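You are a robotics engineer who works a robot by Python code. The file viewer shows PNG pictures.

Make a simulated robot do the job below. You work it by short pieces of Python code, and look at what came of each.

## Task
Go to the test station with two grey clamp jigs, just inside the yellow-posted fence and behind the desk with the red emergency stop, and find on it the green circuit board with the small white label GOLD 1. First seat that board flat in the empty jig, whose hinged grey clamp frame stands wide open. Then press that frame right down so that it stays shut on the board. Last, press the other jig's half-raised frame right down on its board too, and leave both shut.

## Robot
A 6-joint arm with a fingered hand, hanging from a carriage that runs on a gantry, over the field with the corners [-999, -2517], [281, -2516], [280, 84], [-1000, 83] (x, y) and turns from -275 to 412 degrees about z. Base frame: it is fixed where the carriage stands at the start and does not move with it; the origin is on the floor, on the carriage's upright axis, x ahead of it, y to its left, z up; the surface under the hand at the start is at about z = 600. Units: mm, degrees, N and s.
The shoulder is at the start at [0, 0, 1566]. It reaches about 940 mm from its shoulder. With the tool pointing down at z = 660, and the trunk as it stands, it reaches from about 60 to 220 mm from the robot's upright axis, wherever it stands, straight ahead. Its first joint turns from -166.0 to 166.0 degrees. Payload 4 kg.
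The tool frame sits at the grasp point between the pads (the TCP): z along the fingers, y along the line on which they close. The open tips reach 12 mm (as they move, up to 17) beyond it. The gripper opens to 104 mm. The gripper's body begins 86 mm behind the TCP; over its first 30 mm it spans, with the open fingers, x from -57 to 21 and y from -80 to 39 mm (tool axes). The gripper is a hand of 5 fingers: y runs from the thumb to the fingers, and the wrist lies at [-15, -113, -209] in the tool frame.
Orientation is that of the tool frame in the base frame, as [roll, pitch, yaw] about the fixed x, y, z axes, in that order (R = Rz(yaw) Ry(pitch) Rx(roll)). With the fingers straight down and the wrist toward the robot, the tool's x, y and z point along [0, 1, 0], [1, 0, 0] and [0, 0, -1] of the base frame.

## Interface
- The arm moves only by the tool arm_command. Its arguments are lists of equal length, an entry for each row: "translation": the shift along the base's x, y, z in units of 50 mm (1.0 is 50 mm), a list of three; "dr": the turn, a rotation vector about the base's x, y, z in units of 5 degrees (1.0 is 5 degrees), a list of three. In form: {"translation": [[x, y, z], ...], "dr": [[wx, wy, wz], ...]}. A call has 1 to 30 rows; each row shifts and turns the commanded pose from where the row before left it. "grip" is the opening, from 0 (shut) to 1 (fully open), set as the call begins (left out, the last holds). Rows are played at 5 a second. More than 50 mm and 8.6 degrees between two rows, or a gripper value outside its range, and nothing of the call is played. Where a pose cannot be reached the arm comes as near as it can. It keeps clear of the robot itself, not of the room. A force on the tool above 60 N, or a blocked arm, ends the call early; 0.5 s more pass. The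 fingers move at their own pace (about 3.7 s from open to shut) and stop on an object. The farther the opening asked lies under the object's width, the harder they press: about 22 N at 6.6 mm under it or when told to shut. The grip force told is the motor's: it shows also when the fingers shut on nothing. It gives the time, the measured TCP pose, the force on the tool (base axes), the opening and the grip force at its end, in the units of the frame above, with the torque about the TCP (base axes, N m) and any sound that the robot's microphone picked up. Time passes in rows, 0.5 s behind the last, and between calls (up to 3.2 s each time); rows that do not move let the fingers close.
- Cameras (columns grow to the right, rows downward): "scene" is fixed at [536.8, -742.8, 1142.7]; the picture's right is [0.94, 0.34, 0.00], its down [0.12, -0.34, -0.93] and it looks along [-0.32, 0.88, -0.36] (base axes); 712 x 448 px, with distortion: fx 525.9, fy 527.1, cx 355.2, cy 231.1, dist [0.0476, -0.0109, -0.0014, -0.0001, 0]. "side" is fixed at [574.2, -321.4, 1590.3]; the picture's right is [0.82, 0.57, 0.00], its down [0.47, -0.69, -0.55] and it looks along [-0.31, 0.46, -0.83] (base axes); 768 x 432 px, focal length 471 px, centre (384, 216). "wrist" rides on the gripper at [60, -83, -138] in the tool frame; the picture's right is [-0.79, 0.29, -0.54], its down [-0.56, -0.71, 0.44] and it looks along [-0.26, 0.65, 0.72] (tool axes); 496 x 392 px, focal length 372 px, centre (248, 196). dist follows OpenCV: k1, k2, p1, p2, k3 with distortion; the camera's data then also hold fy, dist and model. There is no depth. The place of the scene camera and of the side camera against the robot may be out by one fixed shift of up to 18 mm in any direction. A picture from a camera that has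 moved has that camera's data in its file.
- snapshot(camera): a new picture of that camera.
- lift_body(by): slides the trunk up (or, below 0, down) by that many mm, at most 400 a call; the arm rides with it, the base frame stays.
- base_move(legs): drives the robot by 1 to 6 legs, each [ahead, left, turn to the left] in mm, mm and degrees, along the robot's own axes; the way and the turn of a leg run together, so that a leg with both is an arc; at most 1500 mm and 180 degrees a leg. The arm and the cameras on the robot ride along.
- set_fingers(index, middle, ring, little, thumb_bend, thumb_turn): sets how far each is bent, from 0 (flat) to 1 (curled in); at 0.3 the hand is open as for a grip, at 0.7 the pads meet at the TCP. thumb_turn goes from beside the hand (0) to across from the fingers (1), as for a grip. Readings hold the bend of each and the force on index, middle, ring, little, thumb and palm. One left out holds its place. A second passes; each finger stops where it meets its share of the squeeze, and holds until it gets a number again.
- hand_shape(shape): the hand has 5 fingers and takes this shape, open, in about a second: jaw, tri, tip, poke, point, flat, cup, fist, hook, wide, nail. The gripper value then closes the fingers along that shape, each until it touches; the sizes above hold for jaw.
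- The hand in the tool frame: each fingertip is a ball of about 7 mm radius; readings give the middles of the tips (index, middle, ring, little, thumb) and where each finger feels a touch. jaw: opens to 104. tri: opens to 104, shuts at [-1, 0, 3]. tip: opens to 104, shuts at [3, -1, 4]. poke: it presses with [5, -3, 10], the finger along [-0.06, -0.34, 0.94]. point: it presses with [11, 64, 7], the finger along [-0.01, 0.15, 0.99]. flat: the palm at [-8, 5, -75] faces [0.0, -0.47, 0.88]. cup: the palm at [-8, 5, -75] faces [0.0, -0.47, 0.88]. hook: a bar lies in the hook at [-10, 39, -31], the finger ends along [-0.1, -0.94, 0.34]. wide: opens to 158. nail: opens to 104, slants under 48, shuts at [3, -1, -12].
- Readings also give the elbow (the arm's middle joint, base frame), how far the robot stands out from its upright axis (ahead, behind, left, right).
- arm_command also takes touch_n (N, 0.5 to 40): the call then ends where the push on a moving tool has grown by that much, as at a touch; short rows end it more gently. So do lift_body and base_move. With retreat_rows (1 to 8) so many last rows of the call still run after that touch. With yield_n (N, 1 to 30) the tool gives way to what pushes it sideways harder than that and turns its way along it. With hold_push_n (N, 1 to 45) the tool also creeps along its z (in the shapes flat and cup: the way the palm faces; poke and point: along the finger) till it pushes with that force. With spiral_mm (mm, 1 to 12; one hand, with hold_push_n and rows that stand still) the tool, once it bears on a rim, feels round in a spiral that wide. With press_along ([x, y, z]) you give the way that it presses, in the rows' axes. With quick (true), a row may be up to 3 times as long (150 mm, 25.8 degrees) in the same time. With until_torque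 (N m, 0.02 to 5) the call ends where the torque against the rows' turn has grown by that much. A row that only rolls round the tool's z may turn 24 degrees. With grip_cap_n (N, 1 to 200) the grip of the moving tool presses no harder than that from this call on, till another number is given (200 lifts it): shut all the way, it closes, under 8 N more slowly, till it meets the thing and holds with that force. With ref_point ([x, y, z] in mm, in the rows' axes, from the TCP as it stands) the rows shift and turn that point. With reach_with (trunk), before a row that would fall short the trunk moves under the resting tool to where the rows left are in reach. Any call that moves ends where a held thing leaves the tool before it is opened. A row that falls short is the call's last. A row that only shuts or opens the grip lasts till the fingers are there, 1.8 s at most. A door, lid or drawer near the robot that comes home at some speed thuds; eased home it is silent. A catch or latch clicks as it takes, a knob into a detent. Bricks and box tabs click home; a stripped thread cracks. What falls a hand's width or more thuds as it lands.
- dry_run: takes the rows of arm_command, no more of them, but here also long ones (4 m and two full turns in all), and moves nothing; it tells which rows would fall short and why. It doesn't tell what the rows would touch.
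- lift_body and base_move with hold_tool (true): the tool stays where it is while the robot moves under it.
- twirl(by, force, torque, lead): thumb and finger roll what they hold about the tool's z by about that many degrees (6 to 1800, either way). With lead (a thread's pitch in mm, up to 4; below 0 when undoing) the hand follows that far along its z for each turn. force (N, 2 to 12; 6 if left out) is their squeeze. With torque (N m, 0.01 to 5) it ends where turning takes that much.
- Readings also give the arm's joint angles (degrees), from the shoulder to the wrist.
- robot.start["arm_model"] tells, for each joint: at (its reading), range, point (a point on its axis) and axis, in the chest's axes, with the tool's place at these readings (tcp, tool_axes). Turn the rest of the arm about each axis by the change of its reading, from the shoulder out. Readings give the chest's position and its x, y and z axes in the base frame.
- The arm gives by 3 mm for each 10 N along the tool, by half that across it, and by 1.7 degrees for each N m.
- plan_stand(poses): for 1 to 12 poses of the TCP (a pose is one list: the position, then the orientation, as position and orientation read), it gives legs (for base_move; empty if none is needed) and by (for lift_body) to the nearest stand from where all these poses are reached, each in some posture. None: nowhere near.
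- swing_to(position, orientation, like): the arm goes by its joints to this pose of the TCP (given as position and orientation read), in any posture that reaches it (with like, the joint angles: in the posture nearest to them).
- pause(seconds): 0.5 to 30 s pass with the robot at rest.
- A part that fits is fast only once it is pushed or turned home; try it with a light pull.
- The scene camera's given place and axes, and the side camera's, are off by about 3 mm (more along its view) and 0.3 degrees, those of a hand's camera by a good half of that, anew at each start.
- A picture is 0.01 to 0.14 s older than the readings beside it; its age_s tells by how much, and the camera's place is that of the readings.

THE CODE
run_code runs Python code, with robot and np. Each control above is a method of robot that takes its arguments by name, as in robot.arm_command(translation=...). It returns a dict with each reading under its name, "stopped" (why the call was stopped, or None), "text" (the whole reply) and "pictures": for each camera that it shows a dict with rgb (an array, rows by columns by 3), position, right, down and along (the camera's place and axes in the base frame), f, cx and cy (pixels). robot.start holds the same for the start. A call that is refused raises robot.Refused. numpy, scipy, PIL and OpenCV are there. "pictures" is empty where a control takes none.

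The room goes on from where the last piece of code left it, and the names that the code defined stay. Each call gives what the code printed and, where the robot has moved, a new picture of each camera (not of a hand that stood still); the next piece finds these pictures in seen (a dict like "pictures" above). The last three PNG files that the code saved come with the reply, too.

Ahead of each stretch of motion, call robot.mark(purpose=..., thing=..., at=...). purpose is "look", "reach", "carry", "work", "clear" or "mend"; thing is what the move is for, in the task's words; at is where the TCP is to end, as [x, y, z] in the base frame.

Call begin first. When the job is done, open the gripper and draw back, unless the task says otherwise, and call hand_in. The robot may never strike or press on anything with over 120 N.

Request:
begin()

```text
The code runs in /workdir/runs/start0.
t: 0.0
position: [512.2, 210.6, 1091.0]
orientation: [180.0, 0.0, 90.0]
contact_force: [-0.6, 0.1, -0.4]
wrist_torque: [-0.01, 0.03, 0.0]
grip_width: 103.9
grip_force: 0.0
shape: jaw
bend: [0.3, 0.3, 0.3, 0.3, 0.3, 0.98]
finger forces: [0.0, 0.0, 0.0, 0.1, 0.0, 0.0]
fingertips: [[11.0, 58.2, 3.4], [-10.0, 59.5, 4.1], [-31.2, 58.9, 0.1], [-55.6, 55.1, -18.3], [-0.4, -59.1, 1.4]]
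joint angles: [-35.3, 21.0, 0.0, 91.9, 67.7, -67.9, -36.6]
elbow: [137.3, 100.2, 1227.7]
trunk travel left (down, up): [-516.0, 82.0]
robot x, y, heading: [-0.3, -0.3, -0.3]
stands out: [589.0, 99.0, 298.0, 99.0]
chest position: [-0.3, -1.5, 1565.4]
chest axes: [[1.0, 0.0, 0.0], [0.0, 1.0, 0.0], [0.0, 0.0, 1.0]]
at 0 s; pictures: scene, wrist, side
```

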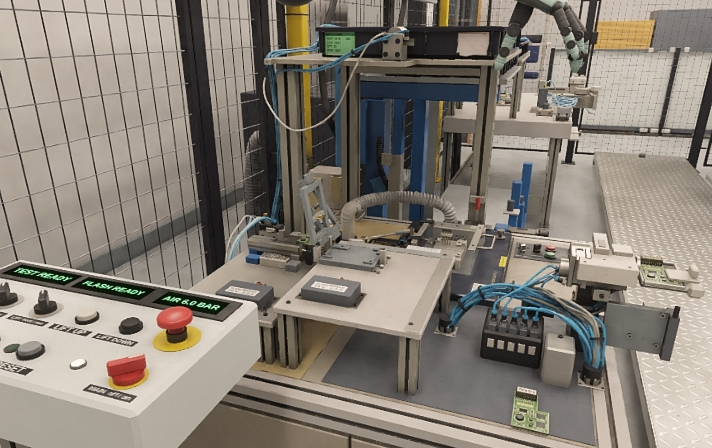

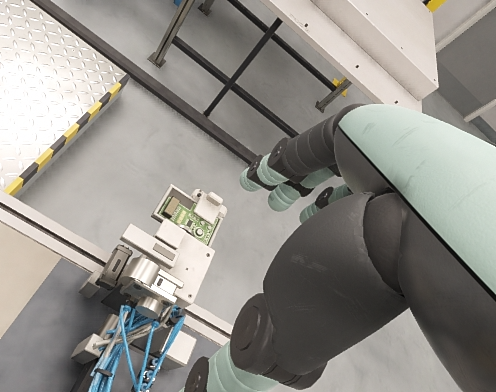

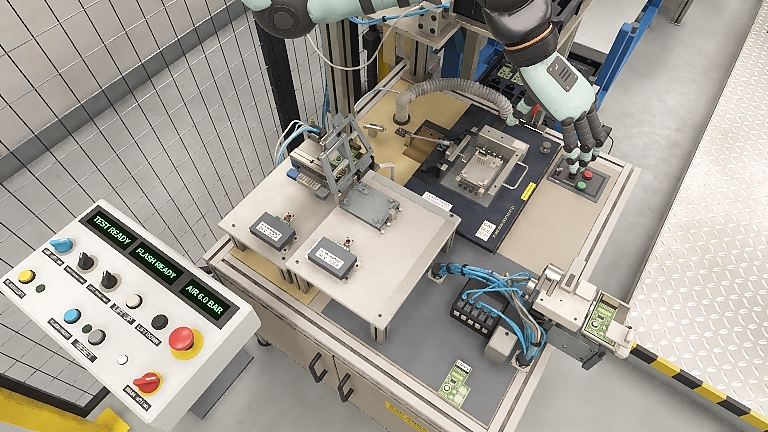

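```python
from PIL import Image
import cv2, json
S=robot.start
print({k:v for k,v in S.items() if k not in('pictures','text')})
for k,p in S['pictures'].items():
    print(k,{a:b for a,b in p.items() if a!='rgb'})
def crop(p,box,s,name):
    rgb=p['rgb'] if isinstance(p,dict) else p
    im=Image.fromarray(np.asarray(rgb).astype(np.uint8)).crop(box)
    im=im.resize((int(im.width*s),int(im.height*s)),Image.BICUBIC); im.save(name)
P=S['pictures']
crop(P['side'],(270,90,430,290),6,'a.png')
crop(P['scene'],(220,160,420,320),6,'b.png')
crop(P['side'],(420,270,660,420),5,'c.png')
```

```text
{'stopped': None, 't': 0.0, 'position': [512.2, 210.6, 1091.0], 'orientation': [180.0, 0.0, 90.0], 'contact_force': [-0.6, 0.1, -0.4], 'wrist_torque': [-0.01, 0.03, 0.0], 'grip_width': 103.9, 'grip_force': 0.0, 'shape': 'jaw', 'bend': [0.3, 0.3, 0.3, 0.3, 0.3, 0.98], 'finger forces': [0.0, 0.0, 0.0, 0.1, 0.0, 0.0], 'fingertips': [[11.0, 58.2, 3.4], [-10.0, 59.5, 4.1], [-31.2, 58.9, 0.1], [-55.6, 55.1, -18.3], [-0.4, -59.1, 1.4]], 'joint angles': [-35.3, 21.0, 0.0, 91.9, 67.7, -67.9, -36.6], 'elbow': [137.3, 100.2, 1227.7], 'trunk travel left (down, up)': [-516.0, 82.0], 'robot x, y, heading': [-0.3, -0.3, -0.3], 'stands out': [589.0, 99.0, 298.0, 99.0], 'chest position': [-0.3, -1.5, 1565.4], 'chest axes': [[1.0, 0.0, 0.0], [0.0, 1.0, 0.0], [0.0, 0.0, 1.0]], 'arm_model': {'at': [-35.35, 20.96, 0.0, 91.85, 67.7, -67.89, -36.59], 'range': [[-164.0, 164.0], [-66.0, 124.0], [0.0, 0.0], [2.0, 147.0], [-84.0, 84.0], [-115.0, 115.0], [-172.0, 172.0]], 'point': [[0.0, 0.0, 102.8], [0.0, 0.0, 0.0], [32.9, 23.3, -105.3], [138.3, 98.1, -337.6], [335.0, 237.6, -276.8], [399.2, 194.5, -265.3], [441.3, 194.5, -321.2]], 'axis': [[0.0, 0.0, -1.0], [0.5785, -0.8157, 0.0], [0.0, 0.0, 0.0], [0.5785, -0.8157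, 0.0], [0.3162, 0.2243, -0.9218], [-0.4761, -0.8029, -0.3587], [0.6018, 0.0, -0.7986]], 'slides': [False, False, False, False, False, False, False], 'tcp': [512.6, 209.4, -474.5], 'tool_axes': [[0.0, 1.0, -0.0001], [1.0, 0.0, 0.0], [0.0, -0.0001, -1.0]]}}
scene {'position': array([ 536.8, -742.8, 1142.7]), 'right': array([0.9398, 0.3418, 0.    ]), 'down': array([ 0.1224, -0.3366, -0.9337]), 'along': array([-0.3191,  0.8774, -0.3581]), 'f': 525.9, 'cx': 355.2, 'cy': 231.1, 'fy': 527.1, 'dist': array([ 0.0476, -0.0109, -0.0014, -0.0001,  0.    ]), 'model': 'radial', 'age_s': 0.049}
wrist {'position': array([ 428.3,  270.7, 1230.6]), 'right': array([ 0.2898, -0.7888,  0.542 ]), 'down': array([-0.706 , -0.5585, -0.4353]), 'along': array([ 0.6462, -0.2565, -0.7188]), 'f': 371.5, 'cx': 248.0, 'cy': 196.0, 'age_s': 0.017}
side {'position': array([ 574.2, -321.4, 1590.3]), 'right': array([0.8248, 0.5654, 0.    ]), 'down': array([ 0.4712, -0.6874, -0.5527]), 'along': array([-0.3125,  0.4558, -0.8334]), 'f': 470.7, 'cx': 384.0, 'cy': 216.0, 'age_s': 0.038}
at 0 s; pictures: a.png, b.png, c.png
```

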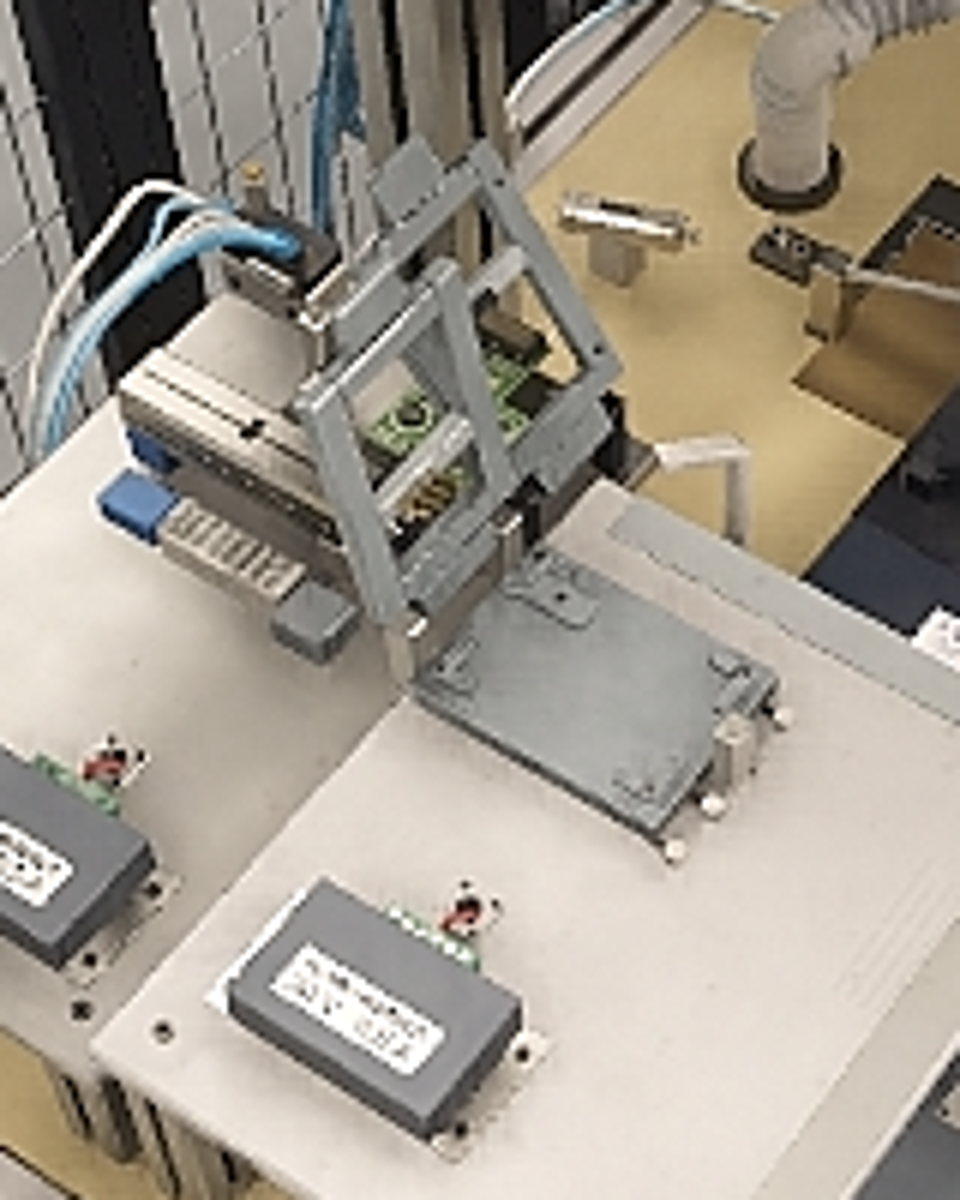

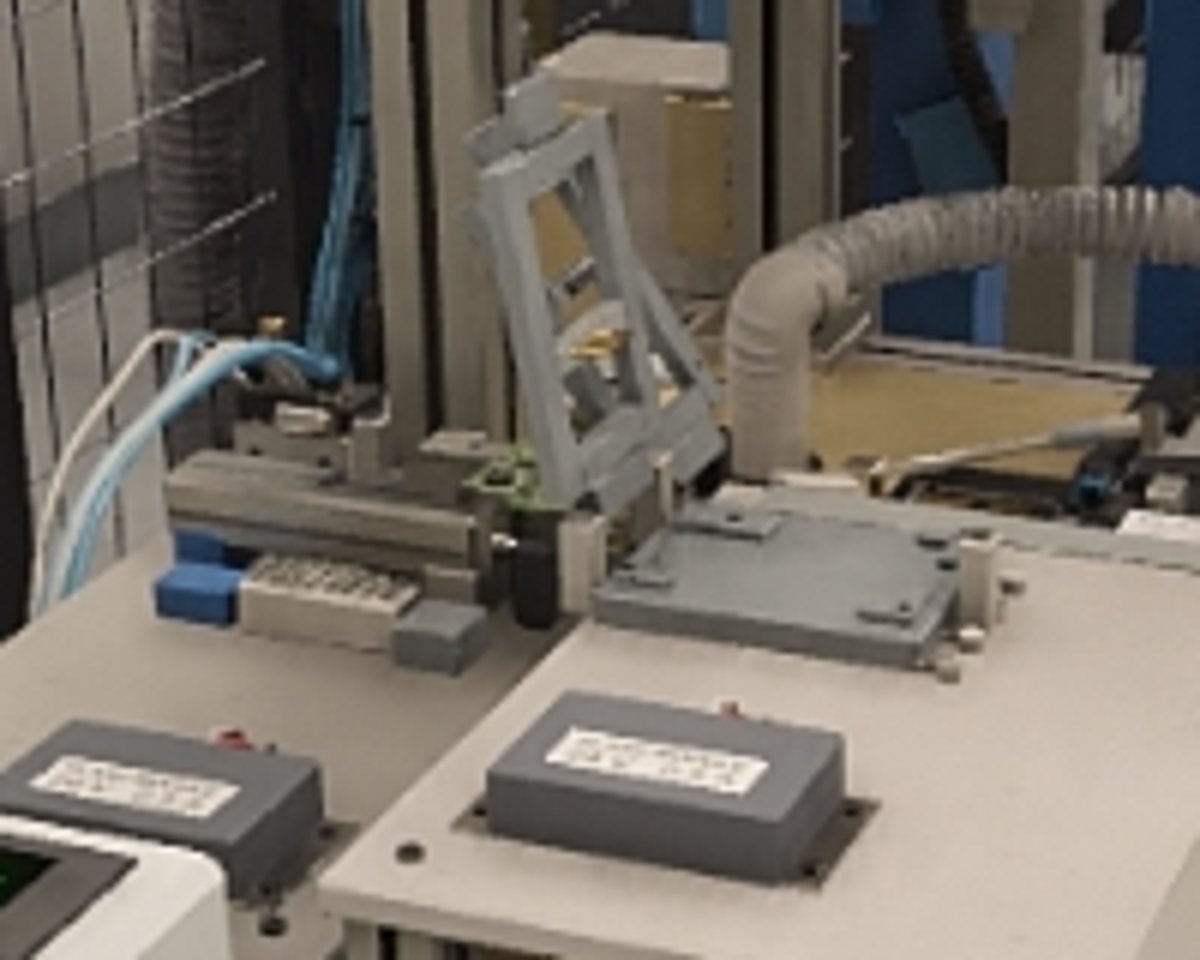

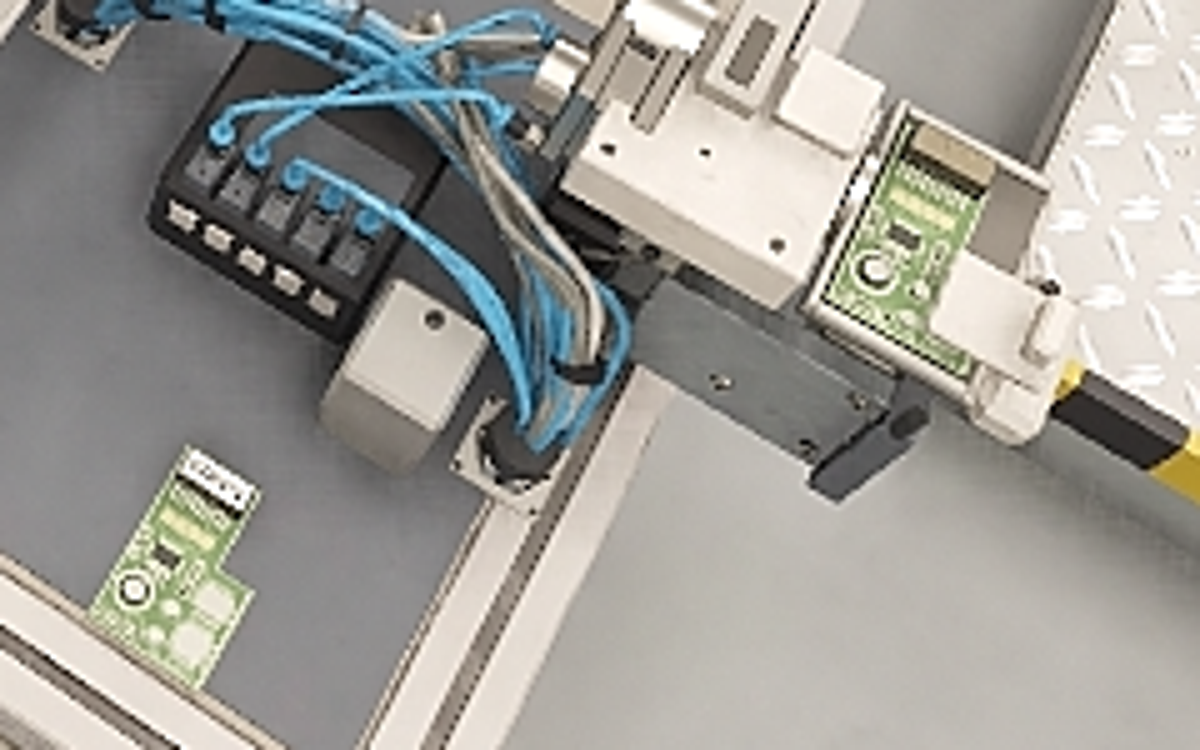

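```python
def avg(cam,n=8):
    acc=[]
    for i in range(n):
        r=robot.snapshot(camera=cam); p=r['pictures'][cam]; acc.append(p['rgb'].astype(float))
    q=dict(p); q['rgb']=np.mean(acc,0); q['t']=r.get('t'); return q
sd=avg('side'); sc=avg('scene')
print(sd['t'],sc['t'])
from PIL import ImageDraw
def crop(p,box,s,name,grid=10,pts=None,lines=None,gain=None):
    rgb=p['rgb'] if isinstance(p,dict) else p
    a=np.asarray(rgb,float)[box[1]:box[3],box[0]:box[2]]
    if gain:
        lo,hi=gain; a=(a-lo)/(hi-lo)*255
    a=cv2.resize(a.astype(np.float32),None,fx=s,fy=s,interpolation=cv2.INTER_CUBIC)
    im=Image.fromarray(np.clip(a,0,255).astype(np.uint8)); d=ImageDraw.Draw(im)
    T=lambda u,v:((u-box[0]+.5)*s,(v-box[1]+.5)*s)
    if grid:
        for u in range((box[0]//grid+1)*grid,box[2],grid):
            x=T(u,0)[0]; d.line([x,0,x,8],fill=(255,0,0)); d.text((x-8,10),str(u),fill=(255,0,0))
        for v in range((box[1]//grid+1)*grid,box[3],grid):
            y=T(0,v)[1]; d.line([0,y,8,y],fill=(255,0,0)); d.text((10,y-5),str(v),fill=(255,0,0))
    if pts is not None:
        for u,v in pts:
            x,y=T(u,v); d.ellipse([x-3,y-3,x+3,y+3],outline=(255,0,255))
    if lines is not None:
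        for L in lines:
            d.line([T(u,v) for u,v in L],fill=(255,0,0),width=1)
    im.save(name)
crop(sd,(425,350,485,415),16,'a.png',5)
crop(sc,(500,375,565,440),16,'b.png',5)
crop(sd,(330,170,410,240),14,'c.png',5)
```

```text
None None
at 0 s; pictures: a.png, b.png, c.png
```

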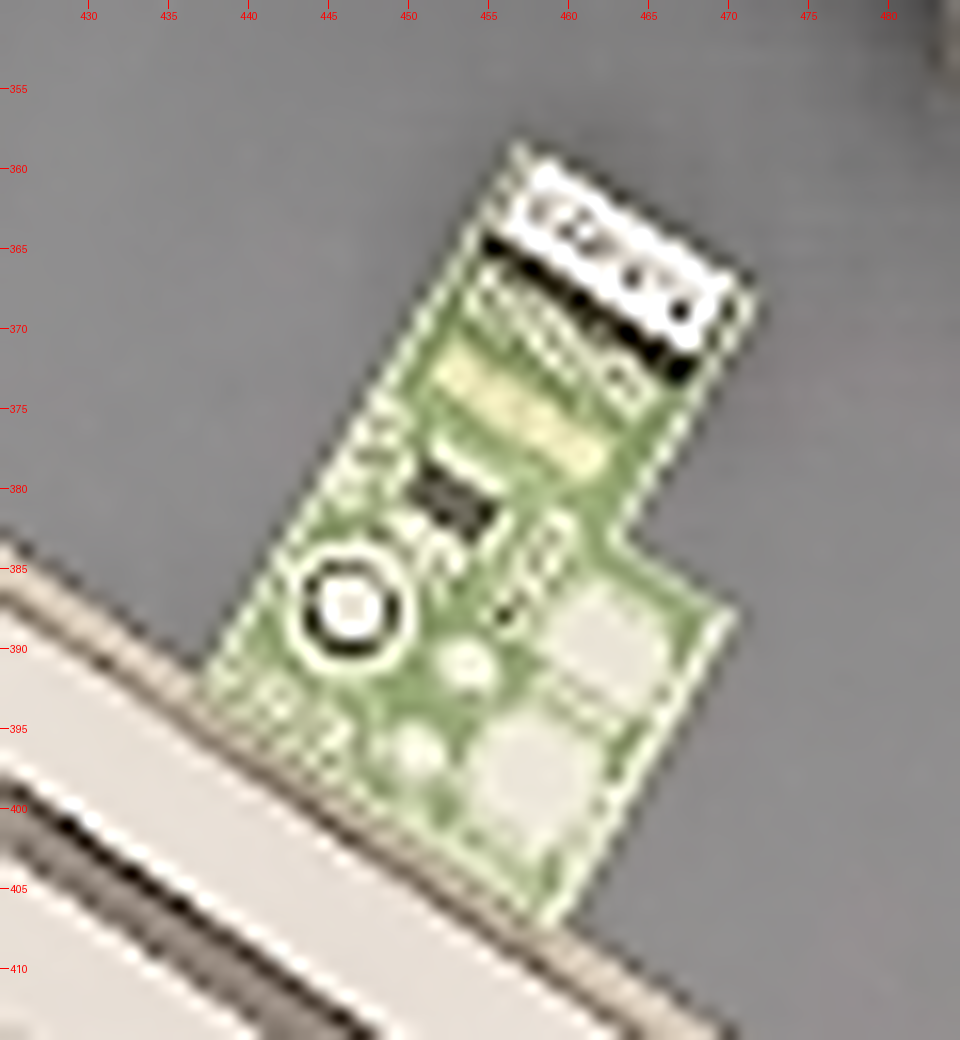

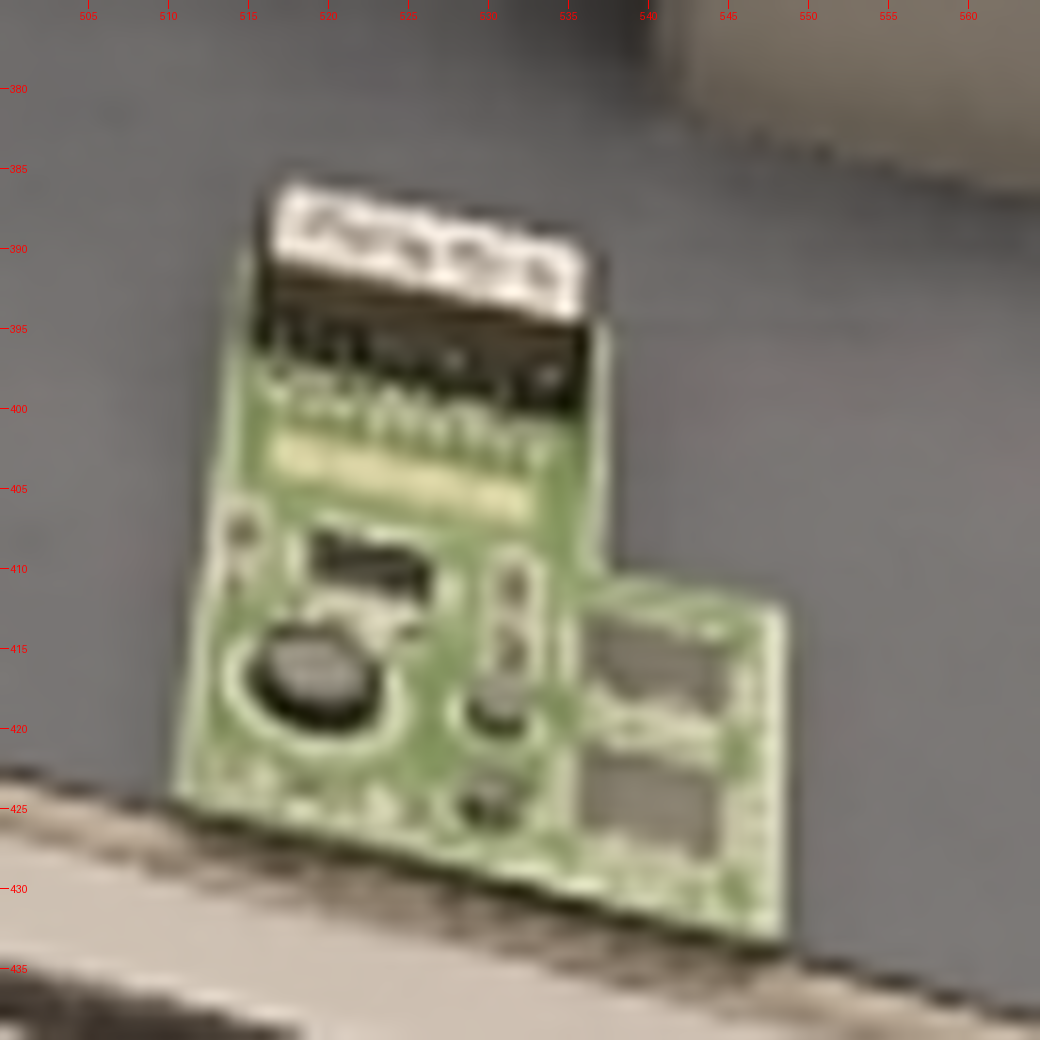

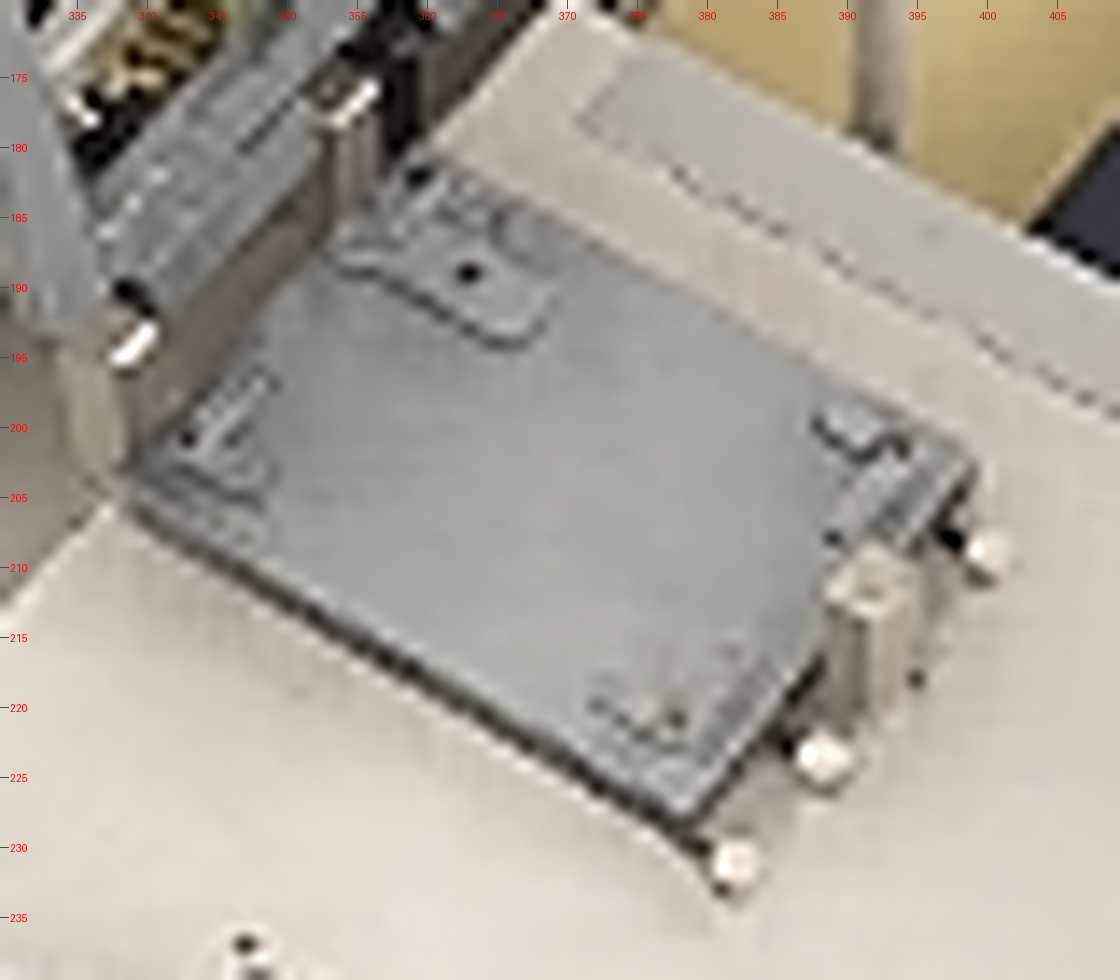

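```python
np.set_printoptions(precision=1,suppress=True)
def ray(p,uv):
    u,v=uv
    if 'dist' in p:
        K=np.array([[p['f'],0,p['cx']],[0,p['fy'],p['cy']],[0,0,1]])
        x,y=cv2.undistortPoints(np.array([[[u,v]]],float),K,np.array(p['dist']))[0,0]
    else: x,y=(u-p['cx'])/p['f'],(v-p['cy'])/p['f']
    d=np.array(p['right'])*x+np.array(p['down'])*y+np.array(p['along']); return np.array(p['position'],float),d/np.linalg.norm(d)
def proj(p,X):
    X=np.atleast_2d(np.array(X,float))-p['position']
    c=np.stack([X@p['right'],X@p['down'],X@p['along']],1)
    if 'dist' in p:
        K=np.array([[p['f'],0,p['cx']],[0,p['fy'],p['cy']],[0,0,1]])
        return cv2.projectPoints(c,np.zeros(3),np.zeros(3),K,np.array(p['dist']))[0][:,0]
    return np.stack([p['cx']+p['f']*c[:,0]/c[:,2],p['cy']+p['f']*c[:,1]/c[:,2]],1)
def tri(*obs):
    A=np.zeros((3,3));b=np.zeros(3);R=[]
    for p,uv in obs:
        o,d=ray(p,uv);M=np.eye(3)-np.outer(d,d);A+=M;b+=M@o;R.append((o,M))
    X=np.linalg.solve(A,b);return X,np.array([np.linalg.norm(M@(X-o)) for o,M in R])
def onz(p,uv,z):
    o,d=ray(p,uv);return o+d*(z-o[2])/d[2]
for n,a,b in [('notch',(463,383.3),(537,410.3)),('wing',(470.5,387.8),(548.8,412.3)),('FR',(459,407.5),(548.5,433.3)),('FL',(437,392.5),(510.3,424.3)),('BR',(472,368),(537.5,394.5)),('cap',(446.5,387.3),(519.3,416)),('label',(462.6,365.7),(526.3,390.3)),('chip',(452.7,380.7),(522.5,409.6))]:
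    print(n,*tri((sd,a),(sc,b)))
crop(sc,(305,225,395,280),14,'a.png',5)
crop(sc,(285,165,355,260),12,'b.png',5)
crop(sd,(310,105,390,210),11,'c.png',5)
```

```text
notch [570.2 -25.5 595. ] [2.4 2.4]
wing [587.1 -24.9 595.8] [2.3 2.3]
FR [587.  -71.4 595.3] [2.8 2.8]
FL [535.  -71.2 594.8] [1.9 1.9]
BR [570.1  11.9 596.4] [1.9 1.9]
cap [546.1 -52.4 598.3] [2.1 2.1]
label [552.2   1.4 607.3] [2.2 2.2]
chip [549.8 -33.2 596.2] [2. 2.]
at 0 s; pictures: a.png, b.png, c.png
```

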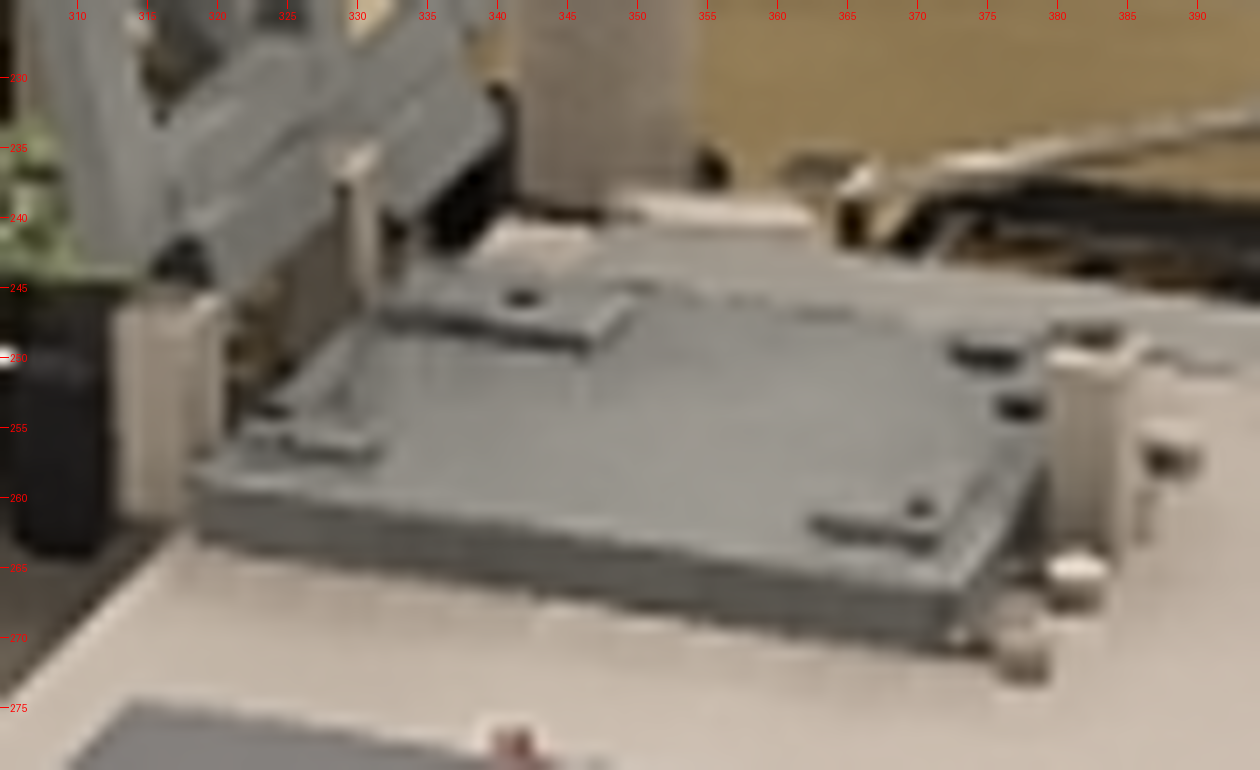

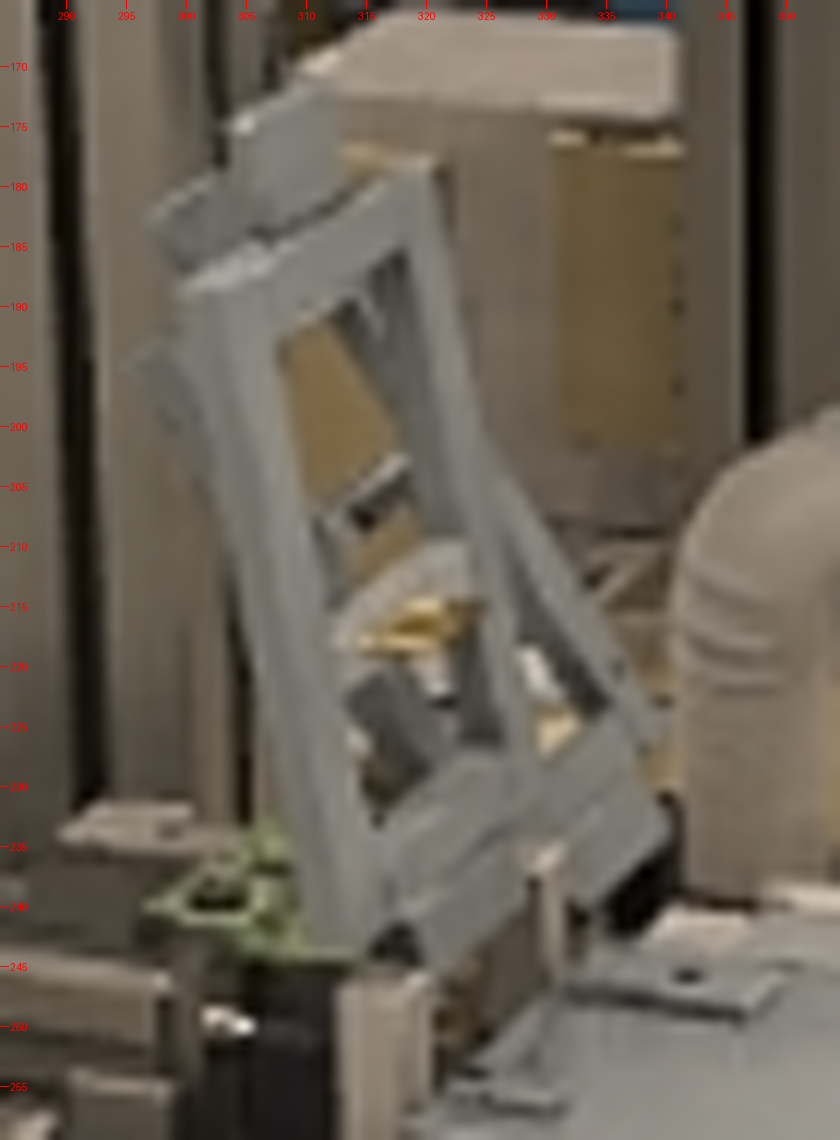

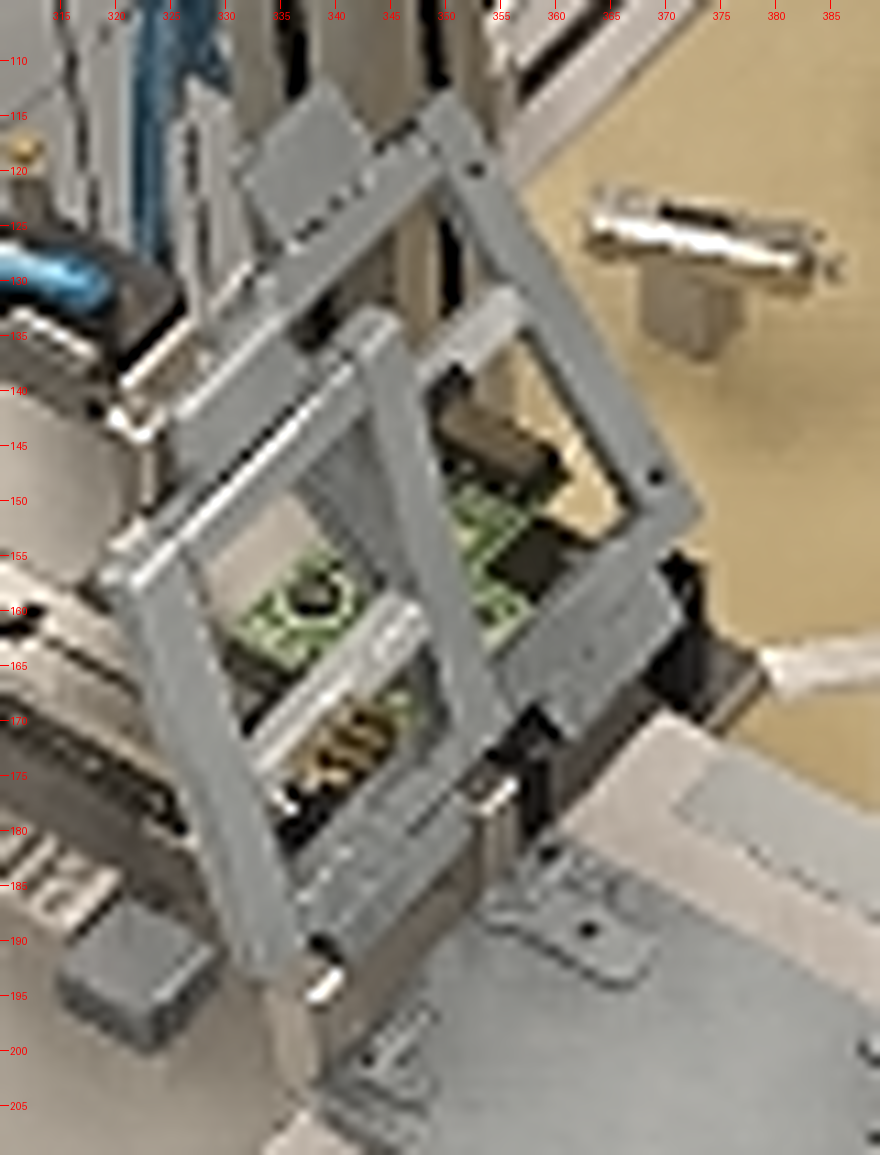

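```python
L=[('plateFR',(378.3,227.3),(373,266.3)),('plateFL',(338.7,204),(318,258.3)),('hole',(363,189),(341.7,245.7)),('post top',(391.7,211.3),(382.5,249.3)),
('knob1',(382,231),(377.5,270)),('knob2',(388.2,223.3),(381.5,265)),('knob3',(400,208.7),(388,255.3)),('hingeF',(338,193.5),(317,245.5)),('hingeB',(354,176.5),(329.7,235.5)),
('fr1 topF',(320.5,157),(302,188.5)),('fr1 topB',(344,133.5),(319,178)),('tab1F',(325,143.5),(297.5,182.5)),
('tab2F',(331.3,120.5),(304,175)),('tab2B',(338.7,112),(311,171.5)),('fr2 hingeB',(373,151),(340,224.5)),('cap2',(338,158.3),(303,237.5)),
('pinFR',(377.8,220.8),(370.2,260.7)),
('table corner',(285.5,264),(273.5,306.7)),('table hole',(297,261.5),(288,301.8))]
for n,a,b in L: print(n,*tri((sd,a),(sc,b)))
def ortho(p,z,x0,x1,y0,y1,s,name,gain=None,lines=None,g=10):
    xs=np.arange(x0,x1,1/s);ys=np.arange(y1,y0,-1/s);X,Y=np.meshgrid(xs,ys)
    uv=proj(p,np.stack([X.ravel(),Y.ravel(),np.full(X.size,z)],1)).reshape(*X.shape,2).astype(np.float32)
    a=cv2.remap(np.asarray(p['rgb'],np.float32),uv[...,0],uv[...,1],cv2.INTER_CUBIC)
    if gain: a=(a-gain[0])/(gain[1]-gain[0])*255
    im=Image.fromarray(np.clip(a,0,255).astype(np.uint8));d=ImageDraw.Draw(im)
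    for x in range(int(x0//g+1)*g,int(x1),g):
        d.line([(x-x0)*s,0,(x-x0)*s,8],fill=(255,0,0));d.text(((x-x0)*s-8,10),str(x),fill=(255,0,0))
    for y in range(int(y0//g+1)*g,int(y1),g):
        d.line([0,(y1-y)*s,8,(y1-y)*s],fill=(255,0,0));d.text((10,(y1-y)*s-5),str(y),fill=(255,0,0))
    if lines is not None:
        for Ln in lines: d.line([((q[0]-x0)*s,(y1-q[1])*s) for q in Ln],fill=(255,0,0))
    if name: im.save(name)
    return a
ortho(sd,595.5,500,620,-100,40,8,'a.png')
crop(sd,(200,0,660,330),3,'c.png',20)
crop(sc,(180,0,712,448),2.5,'b.png',20)
```

```text
plateFR [257.1 121.3 723.6] [1.4 1.4]
plateFL [145.1 122.5 721.9] [0.9 0.9]
hole [170.1 183.7 728.8] [0.3 0.3]
post top [264.  161.4 743.3] [0.5 0.5]
knob1 [266.5 121.3 717.3] [1. 1.]
knob2 [266.7 145.4 717.4] [1.2 1.2]
knob3 [266.4 192.  718.4] [0.6 0.6]
hingeF [138.3 132.9 744.3] [0.2 0.2]
hingeB [140.  191.9 744.2] [0.7 0.7]
fr1 topF [114.4 122.8 861.6] [0.6 0.6]
fr1 topB [115.1 200.9 862.1] [0.7 0.7]
tab1F [ 93.3 156.9 860.5] [4. 4.]
tab2F [ 72.  216.3 861.4] [3.1 3.1]
tab2B [ 73.  244.4 862.9] [5.3 5.3]
fr2 hingeB [125.6 286.8 733.6] [0.4 0.4]
cap2 [ 58.  234.3 712.8] [0.5 0.5]
pinFR [248.4 131.4 729.5] [1. 1.]
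table corner [140.8 -56.1 707.6] [0.2 0.2]
table hole [159.2 -39.1 711.6] [0.5 0.5]
at 0 s; pictures: a.png, c.png, b.png
```

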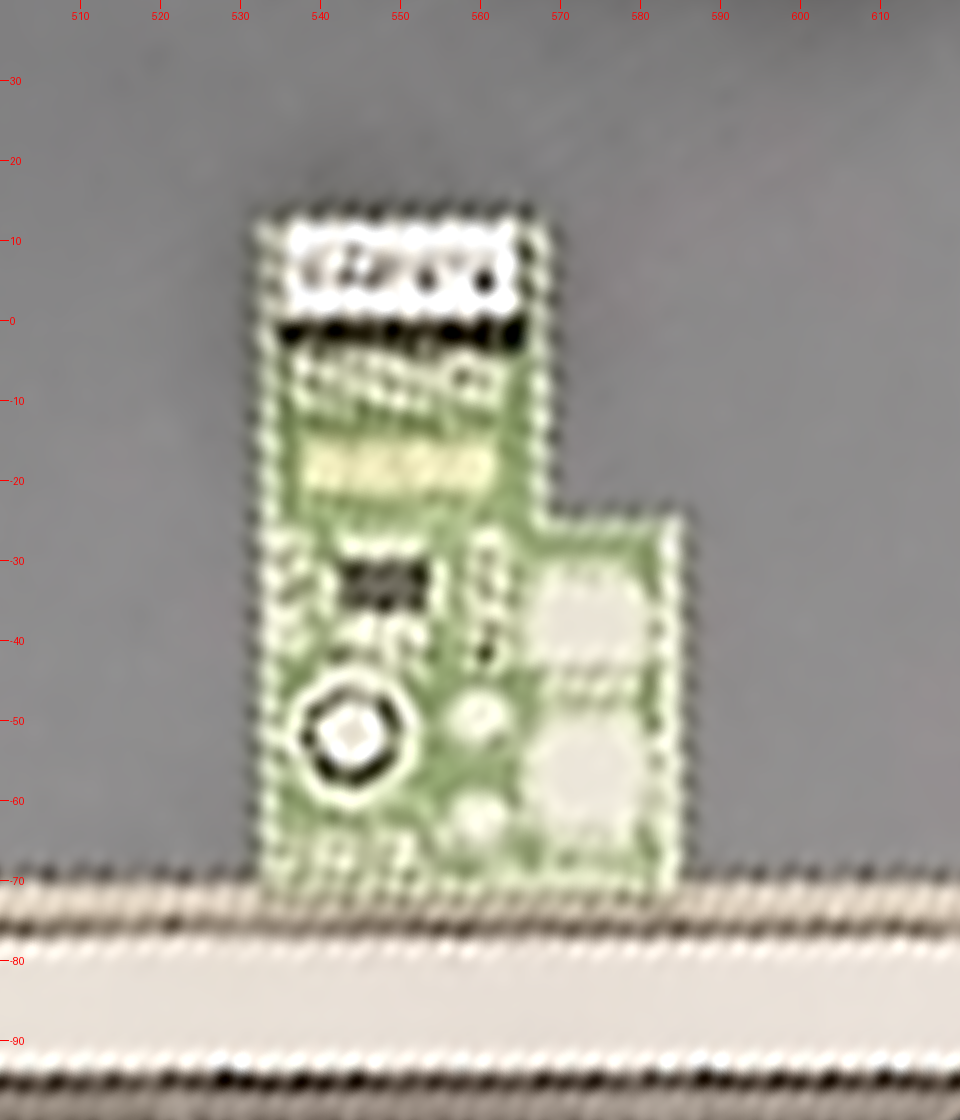

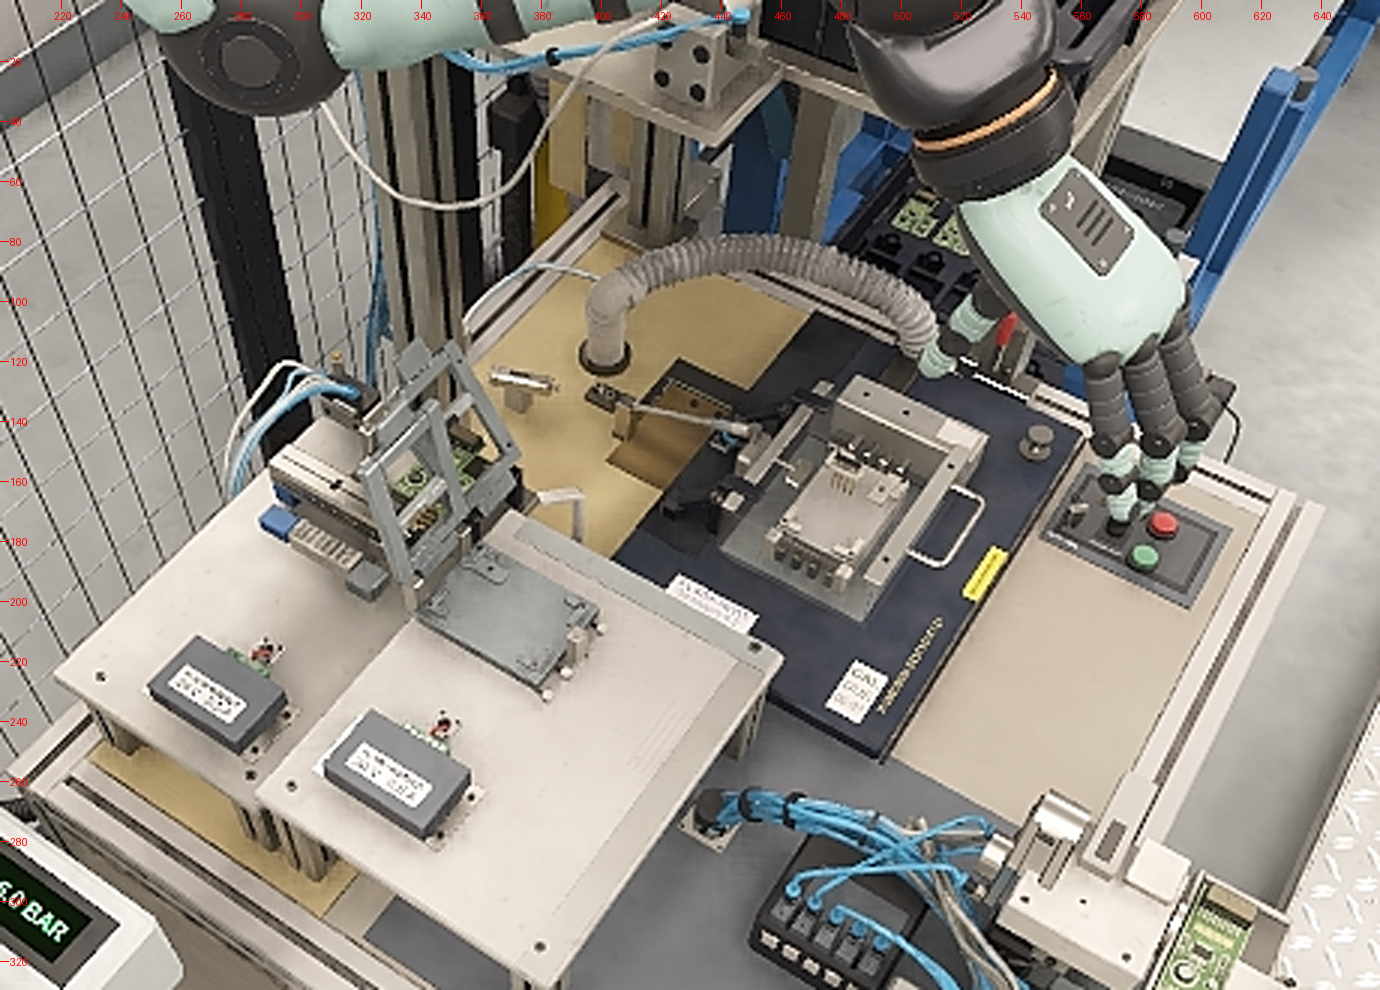

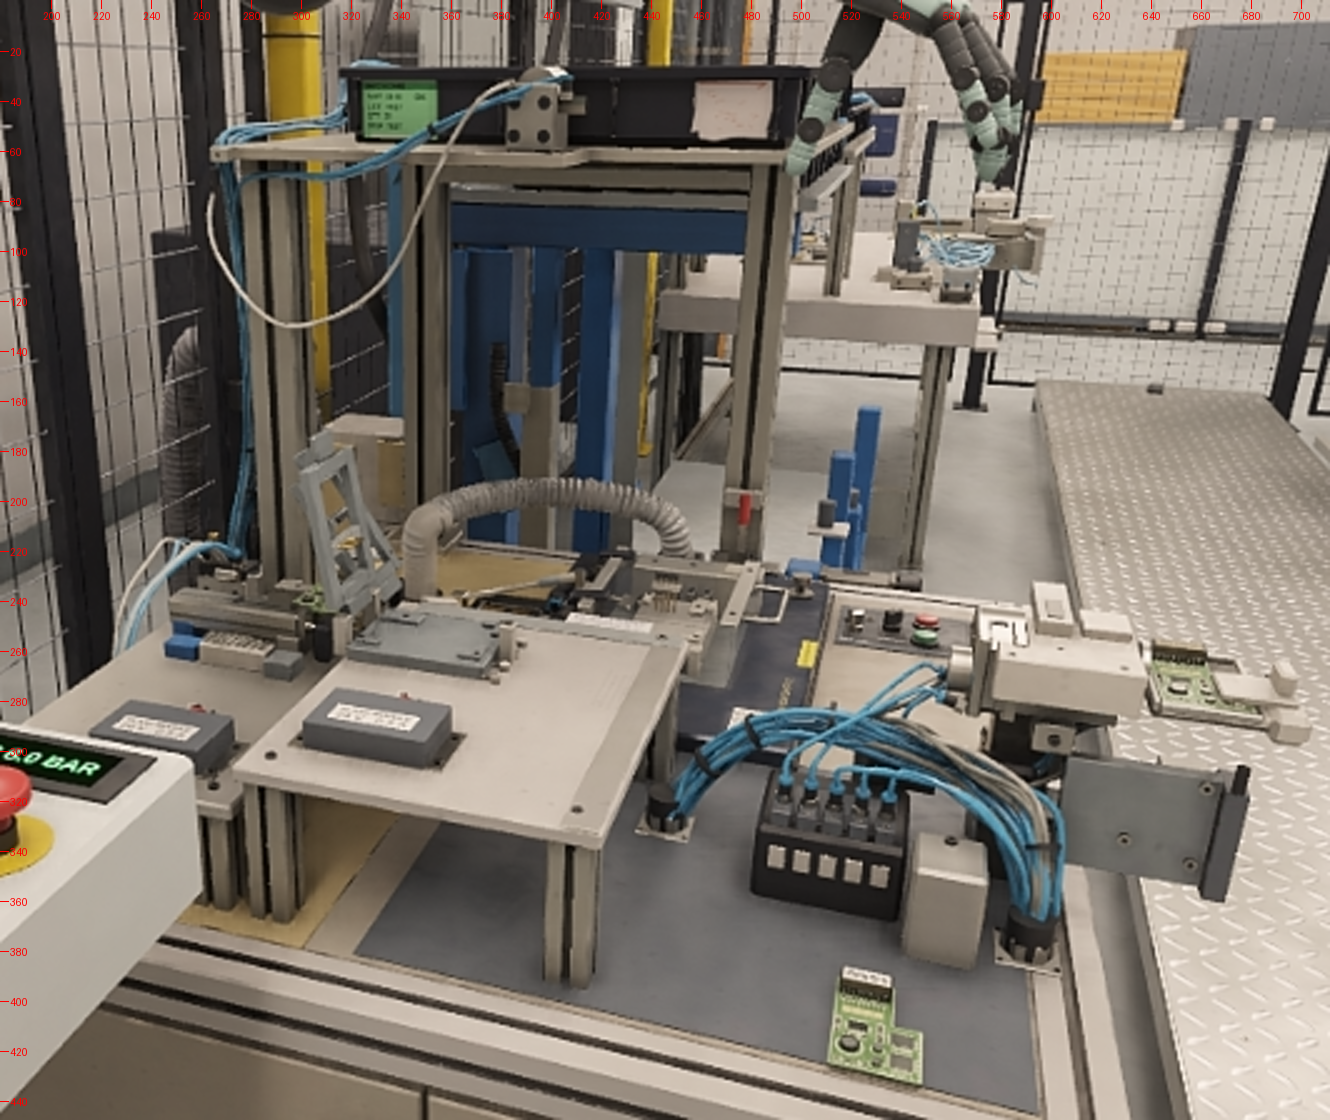

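```python
from scipy.spatial.transform import Rotation as Rot
def Rm(o): return Rot.from_euler('xyz',o,degrees=True).as_matrix()
def tips(r): return np.array(r['position'])+np.array(r['fingertips'])@Rm(r['orientation']).T
T0=tips(S);print(T0)
crop(sd,(490,90,630,200),8,'a.png',10,pts=proj(sd,T0))
crop(sc,(480,10,610,90),9,'b.png',10,pts=proj(sc,T0))
ortho(sd,726,120,290,100,220,7,'c.png',gain=(60,220));
```

```text
[[ 570.4  221.6 1087.6]
 [ 571.7  200.6 1086.9]
 [ 571.1  179.4 1090.9]
 [ 567.3  155.  1109.3]
 [ 453.1  210.2 1089.6]]
at 0 s; pictures: a.png, b.png, c.png
```

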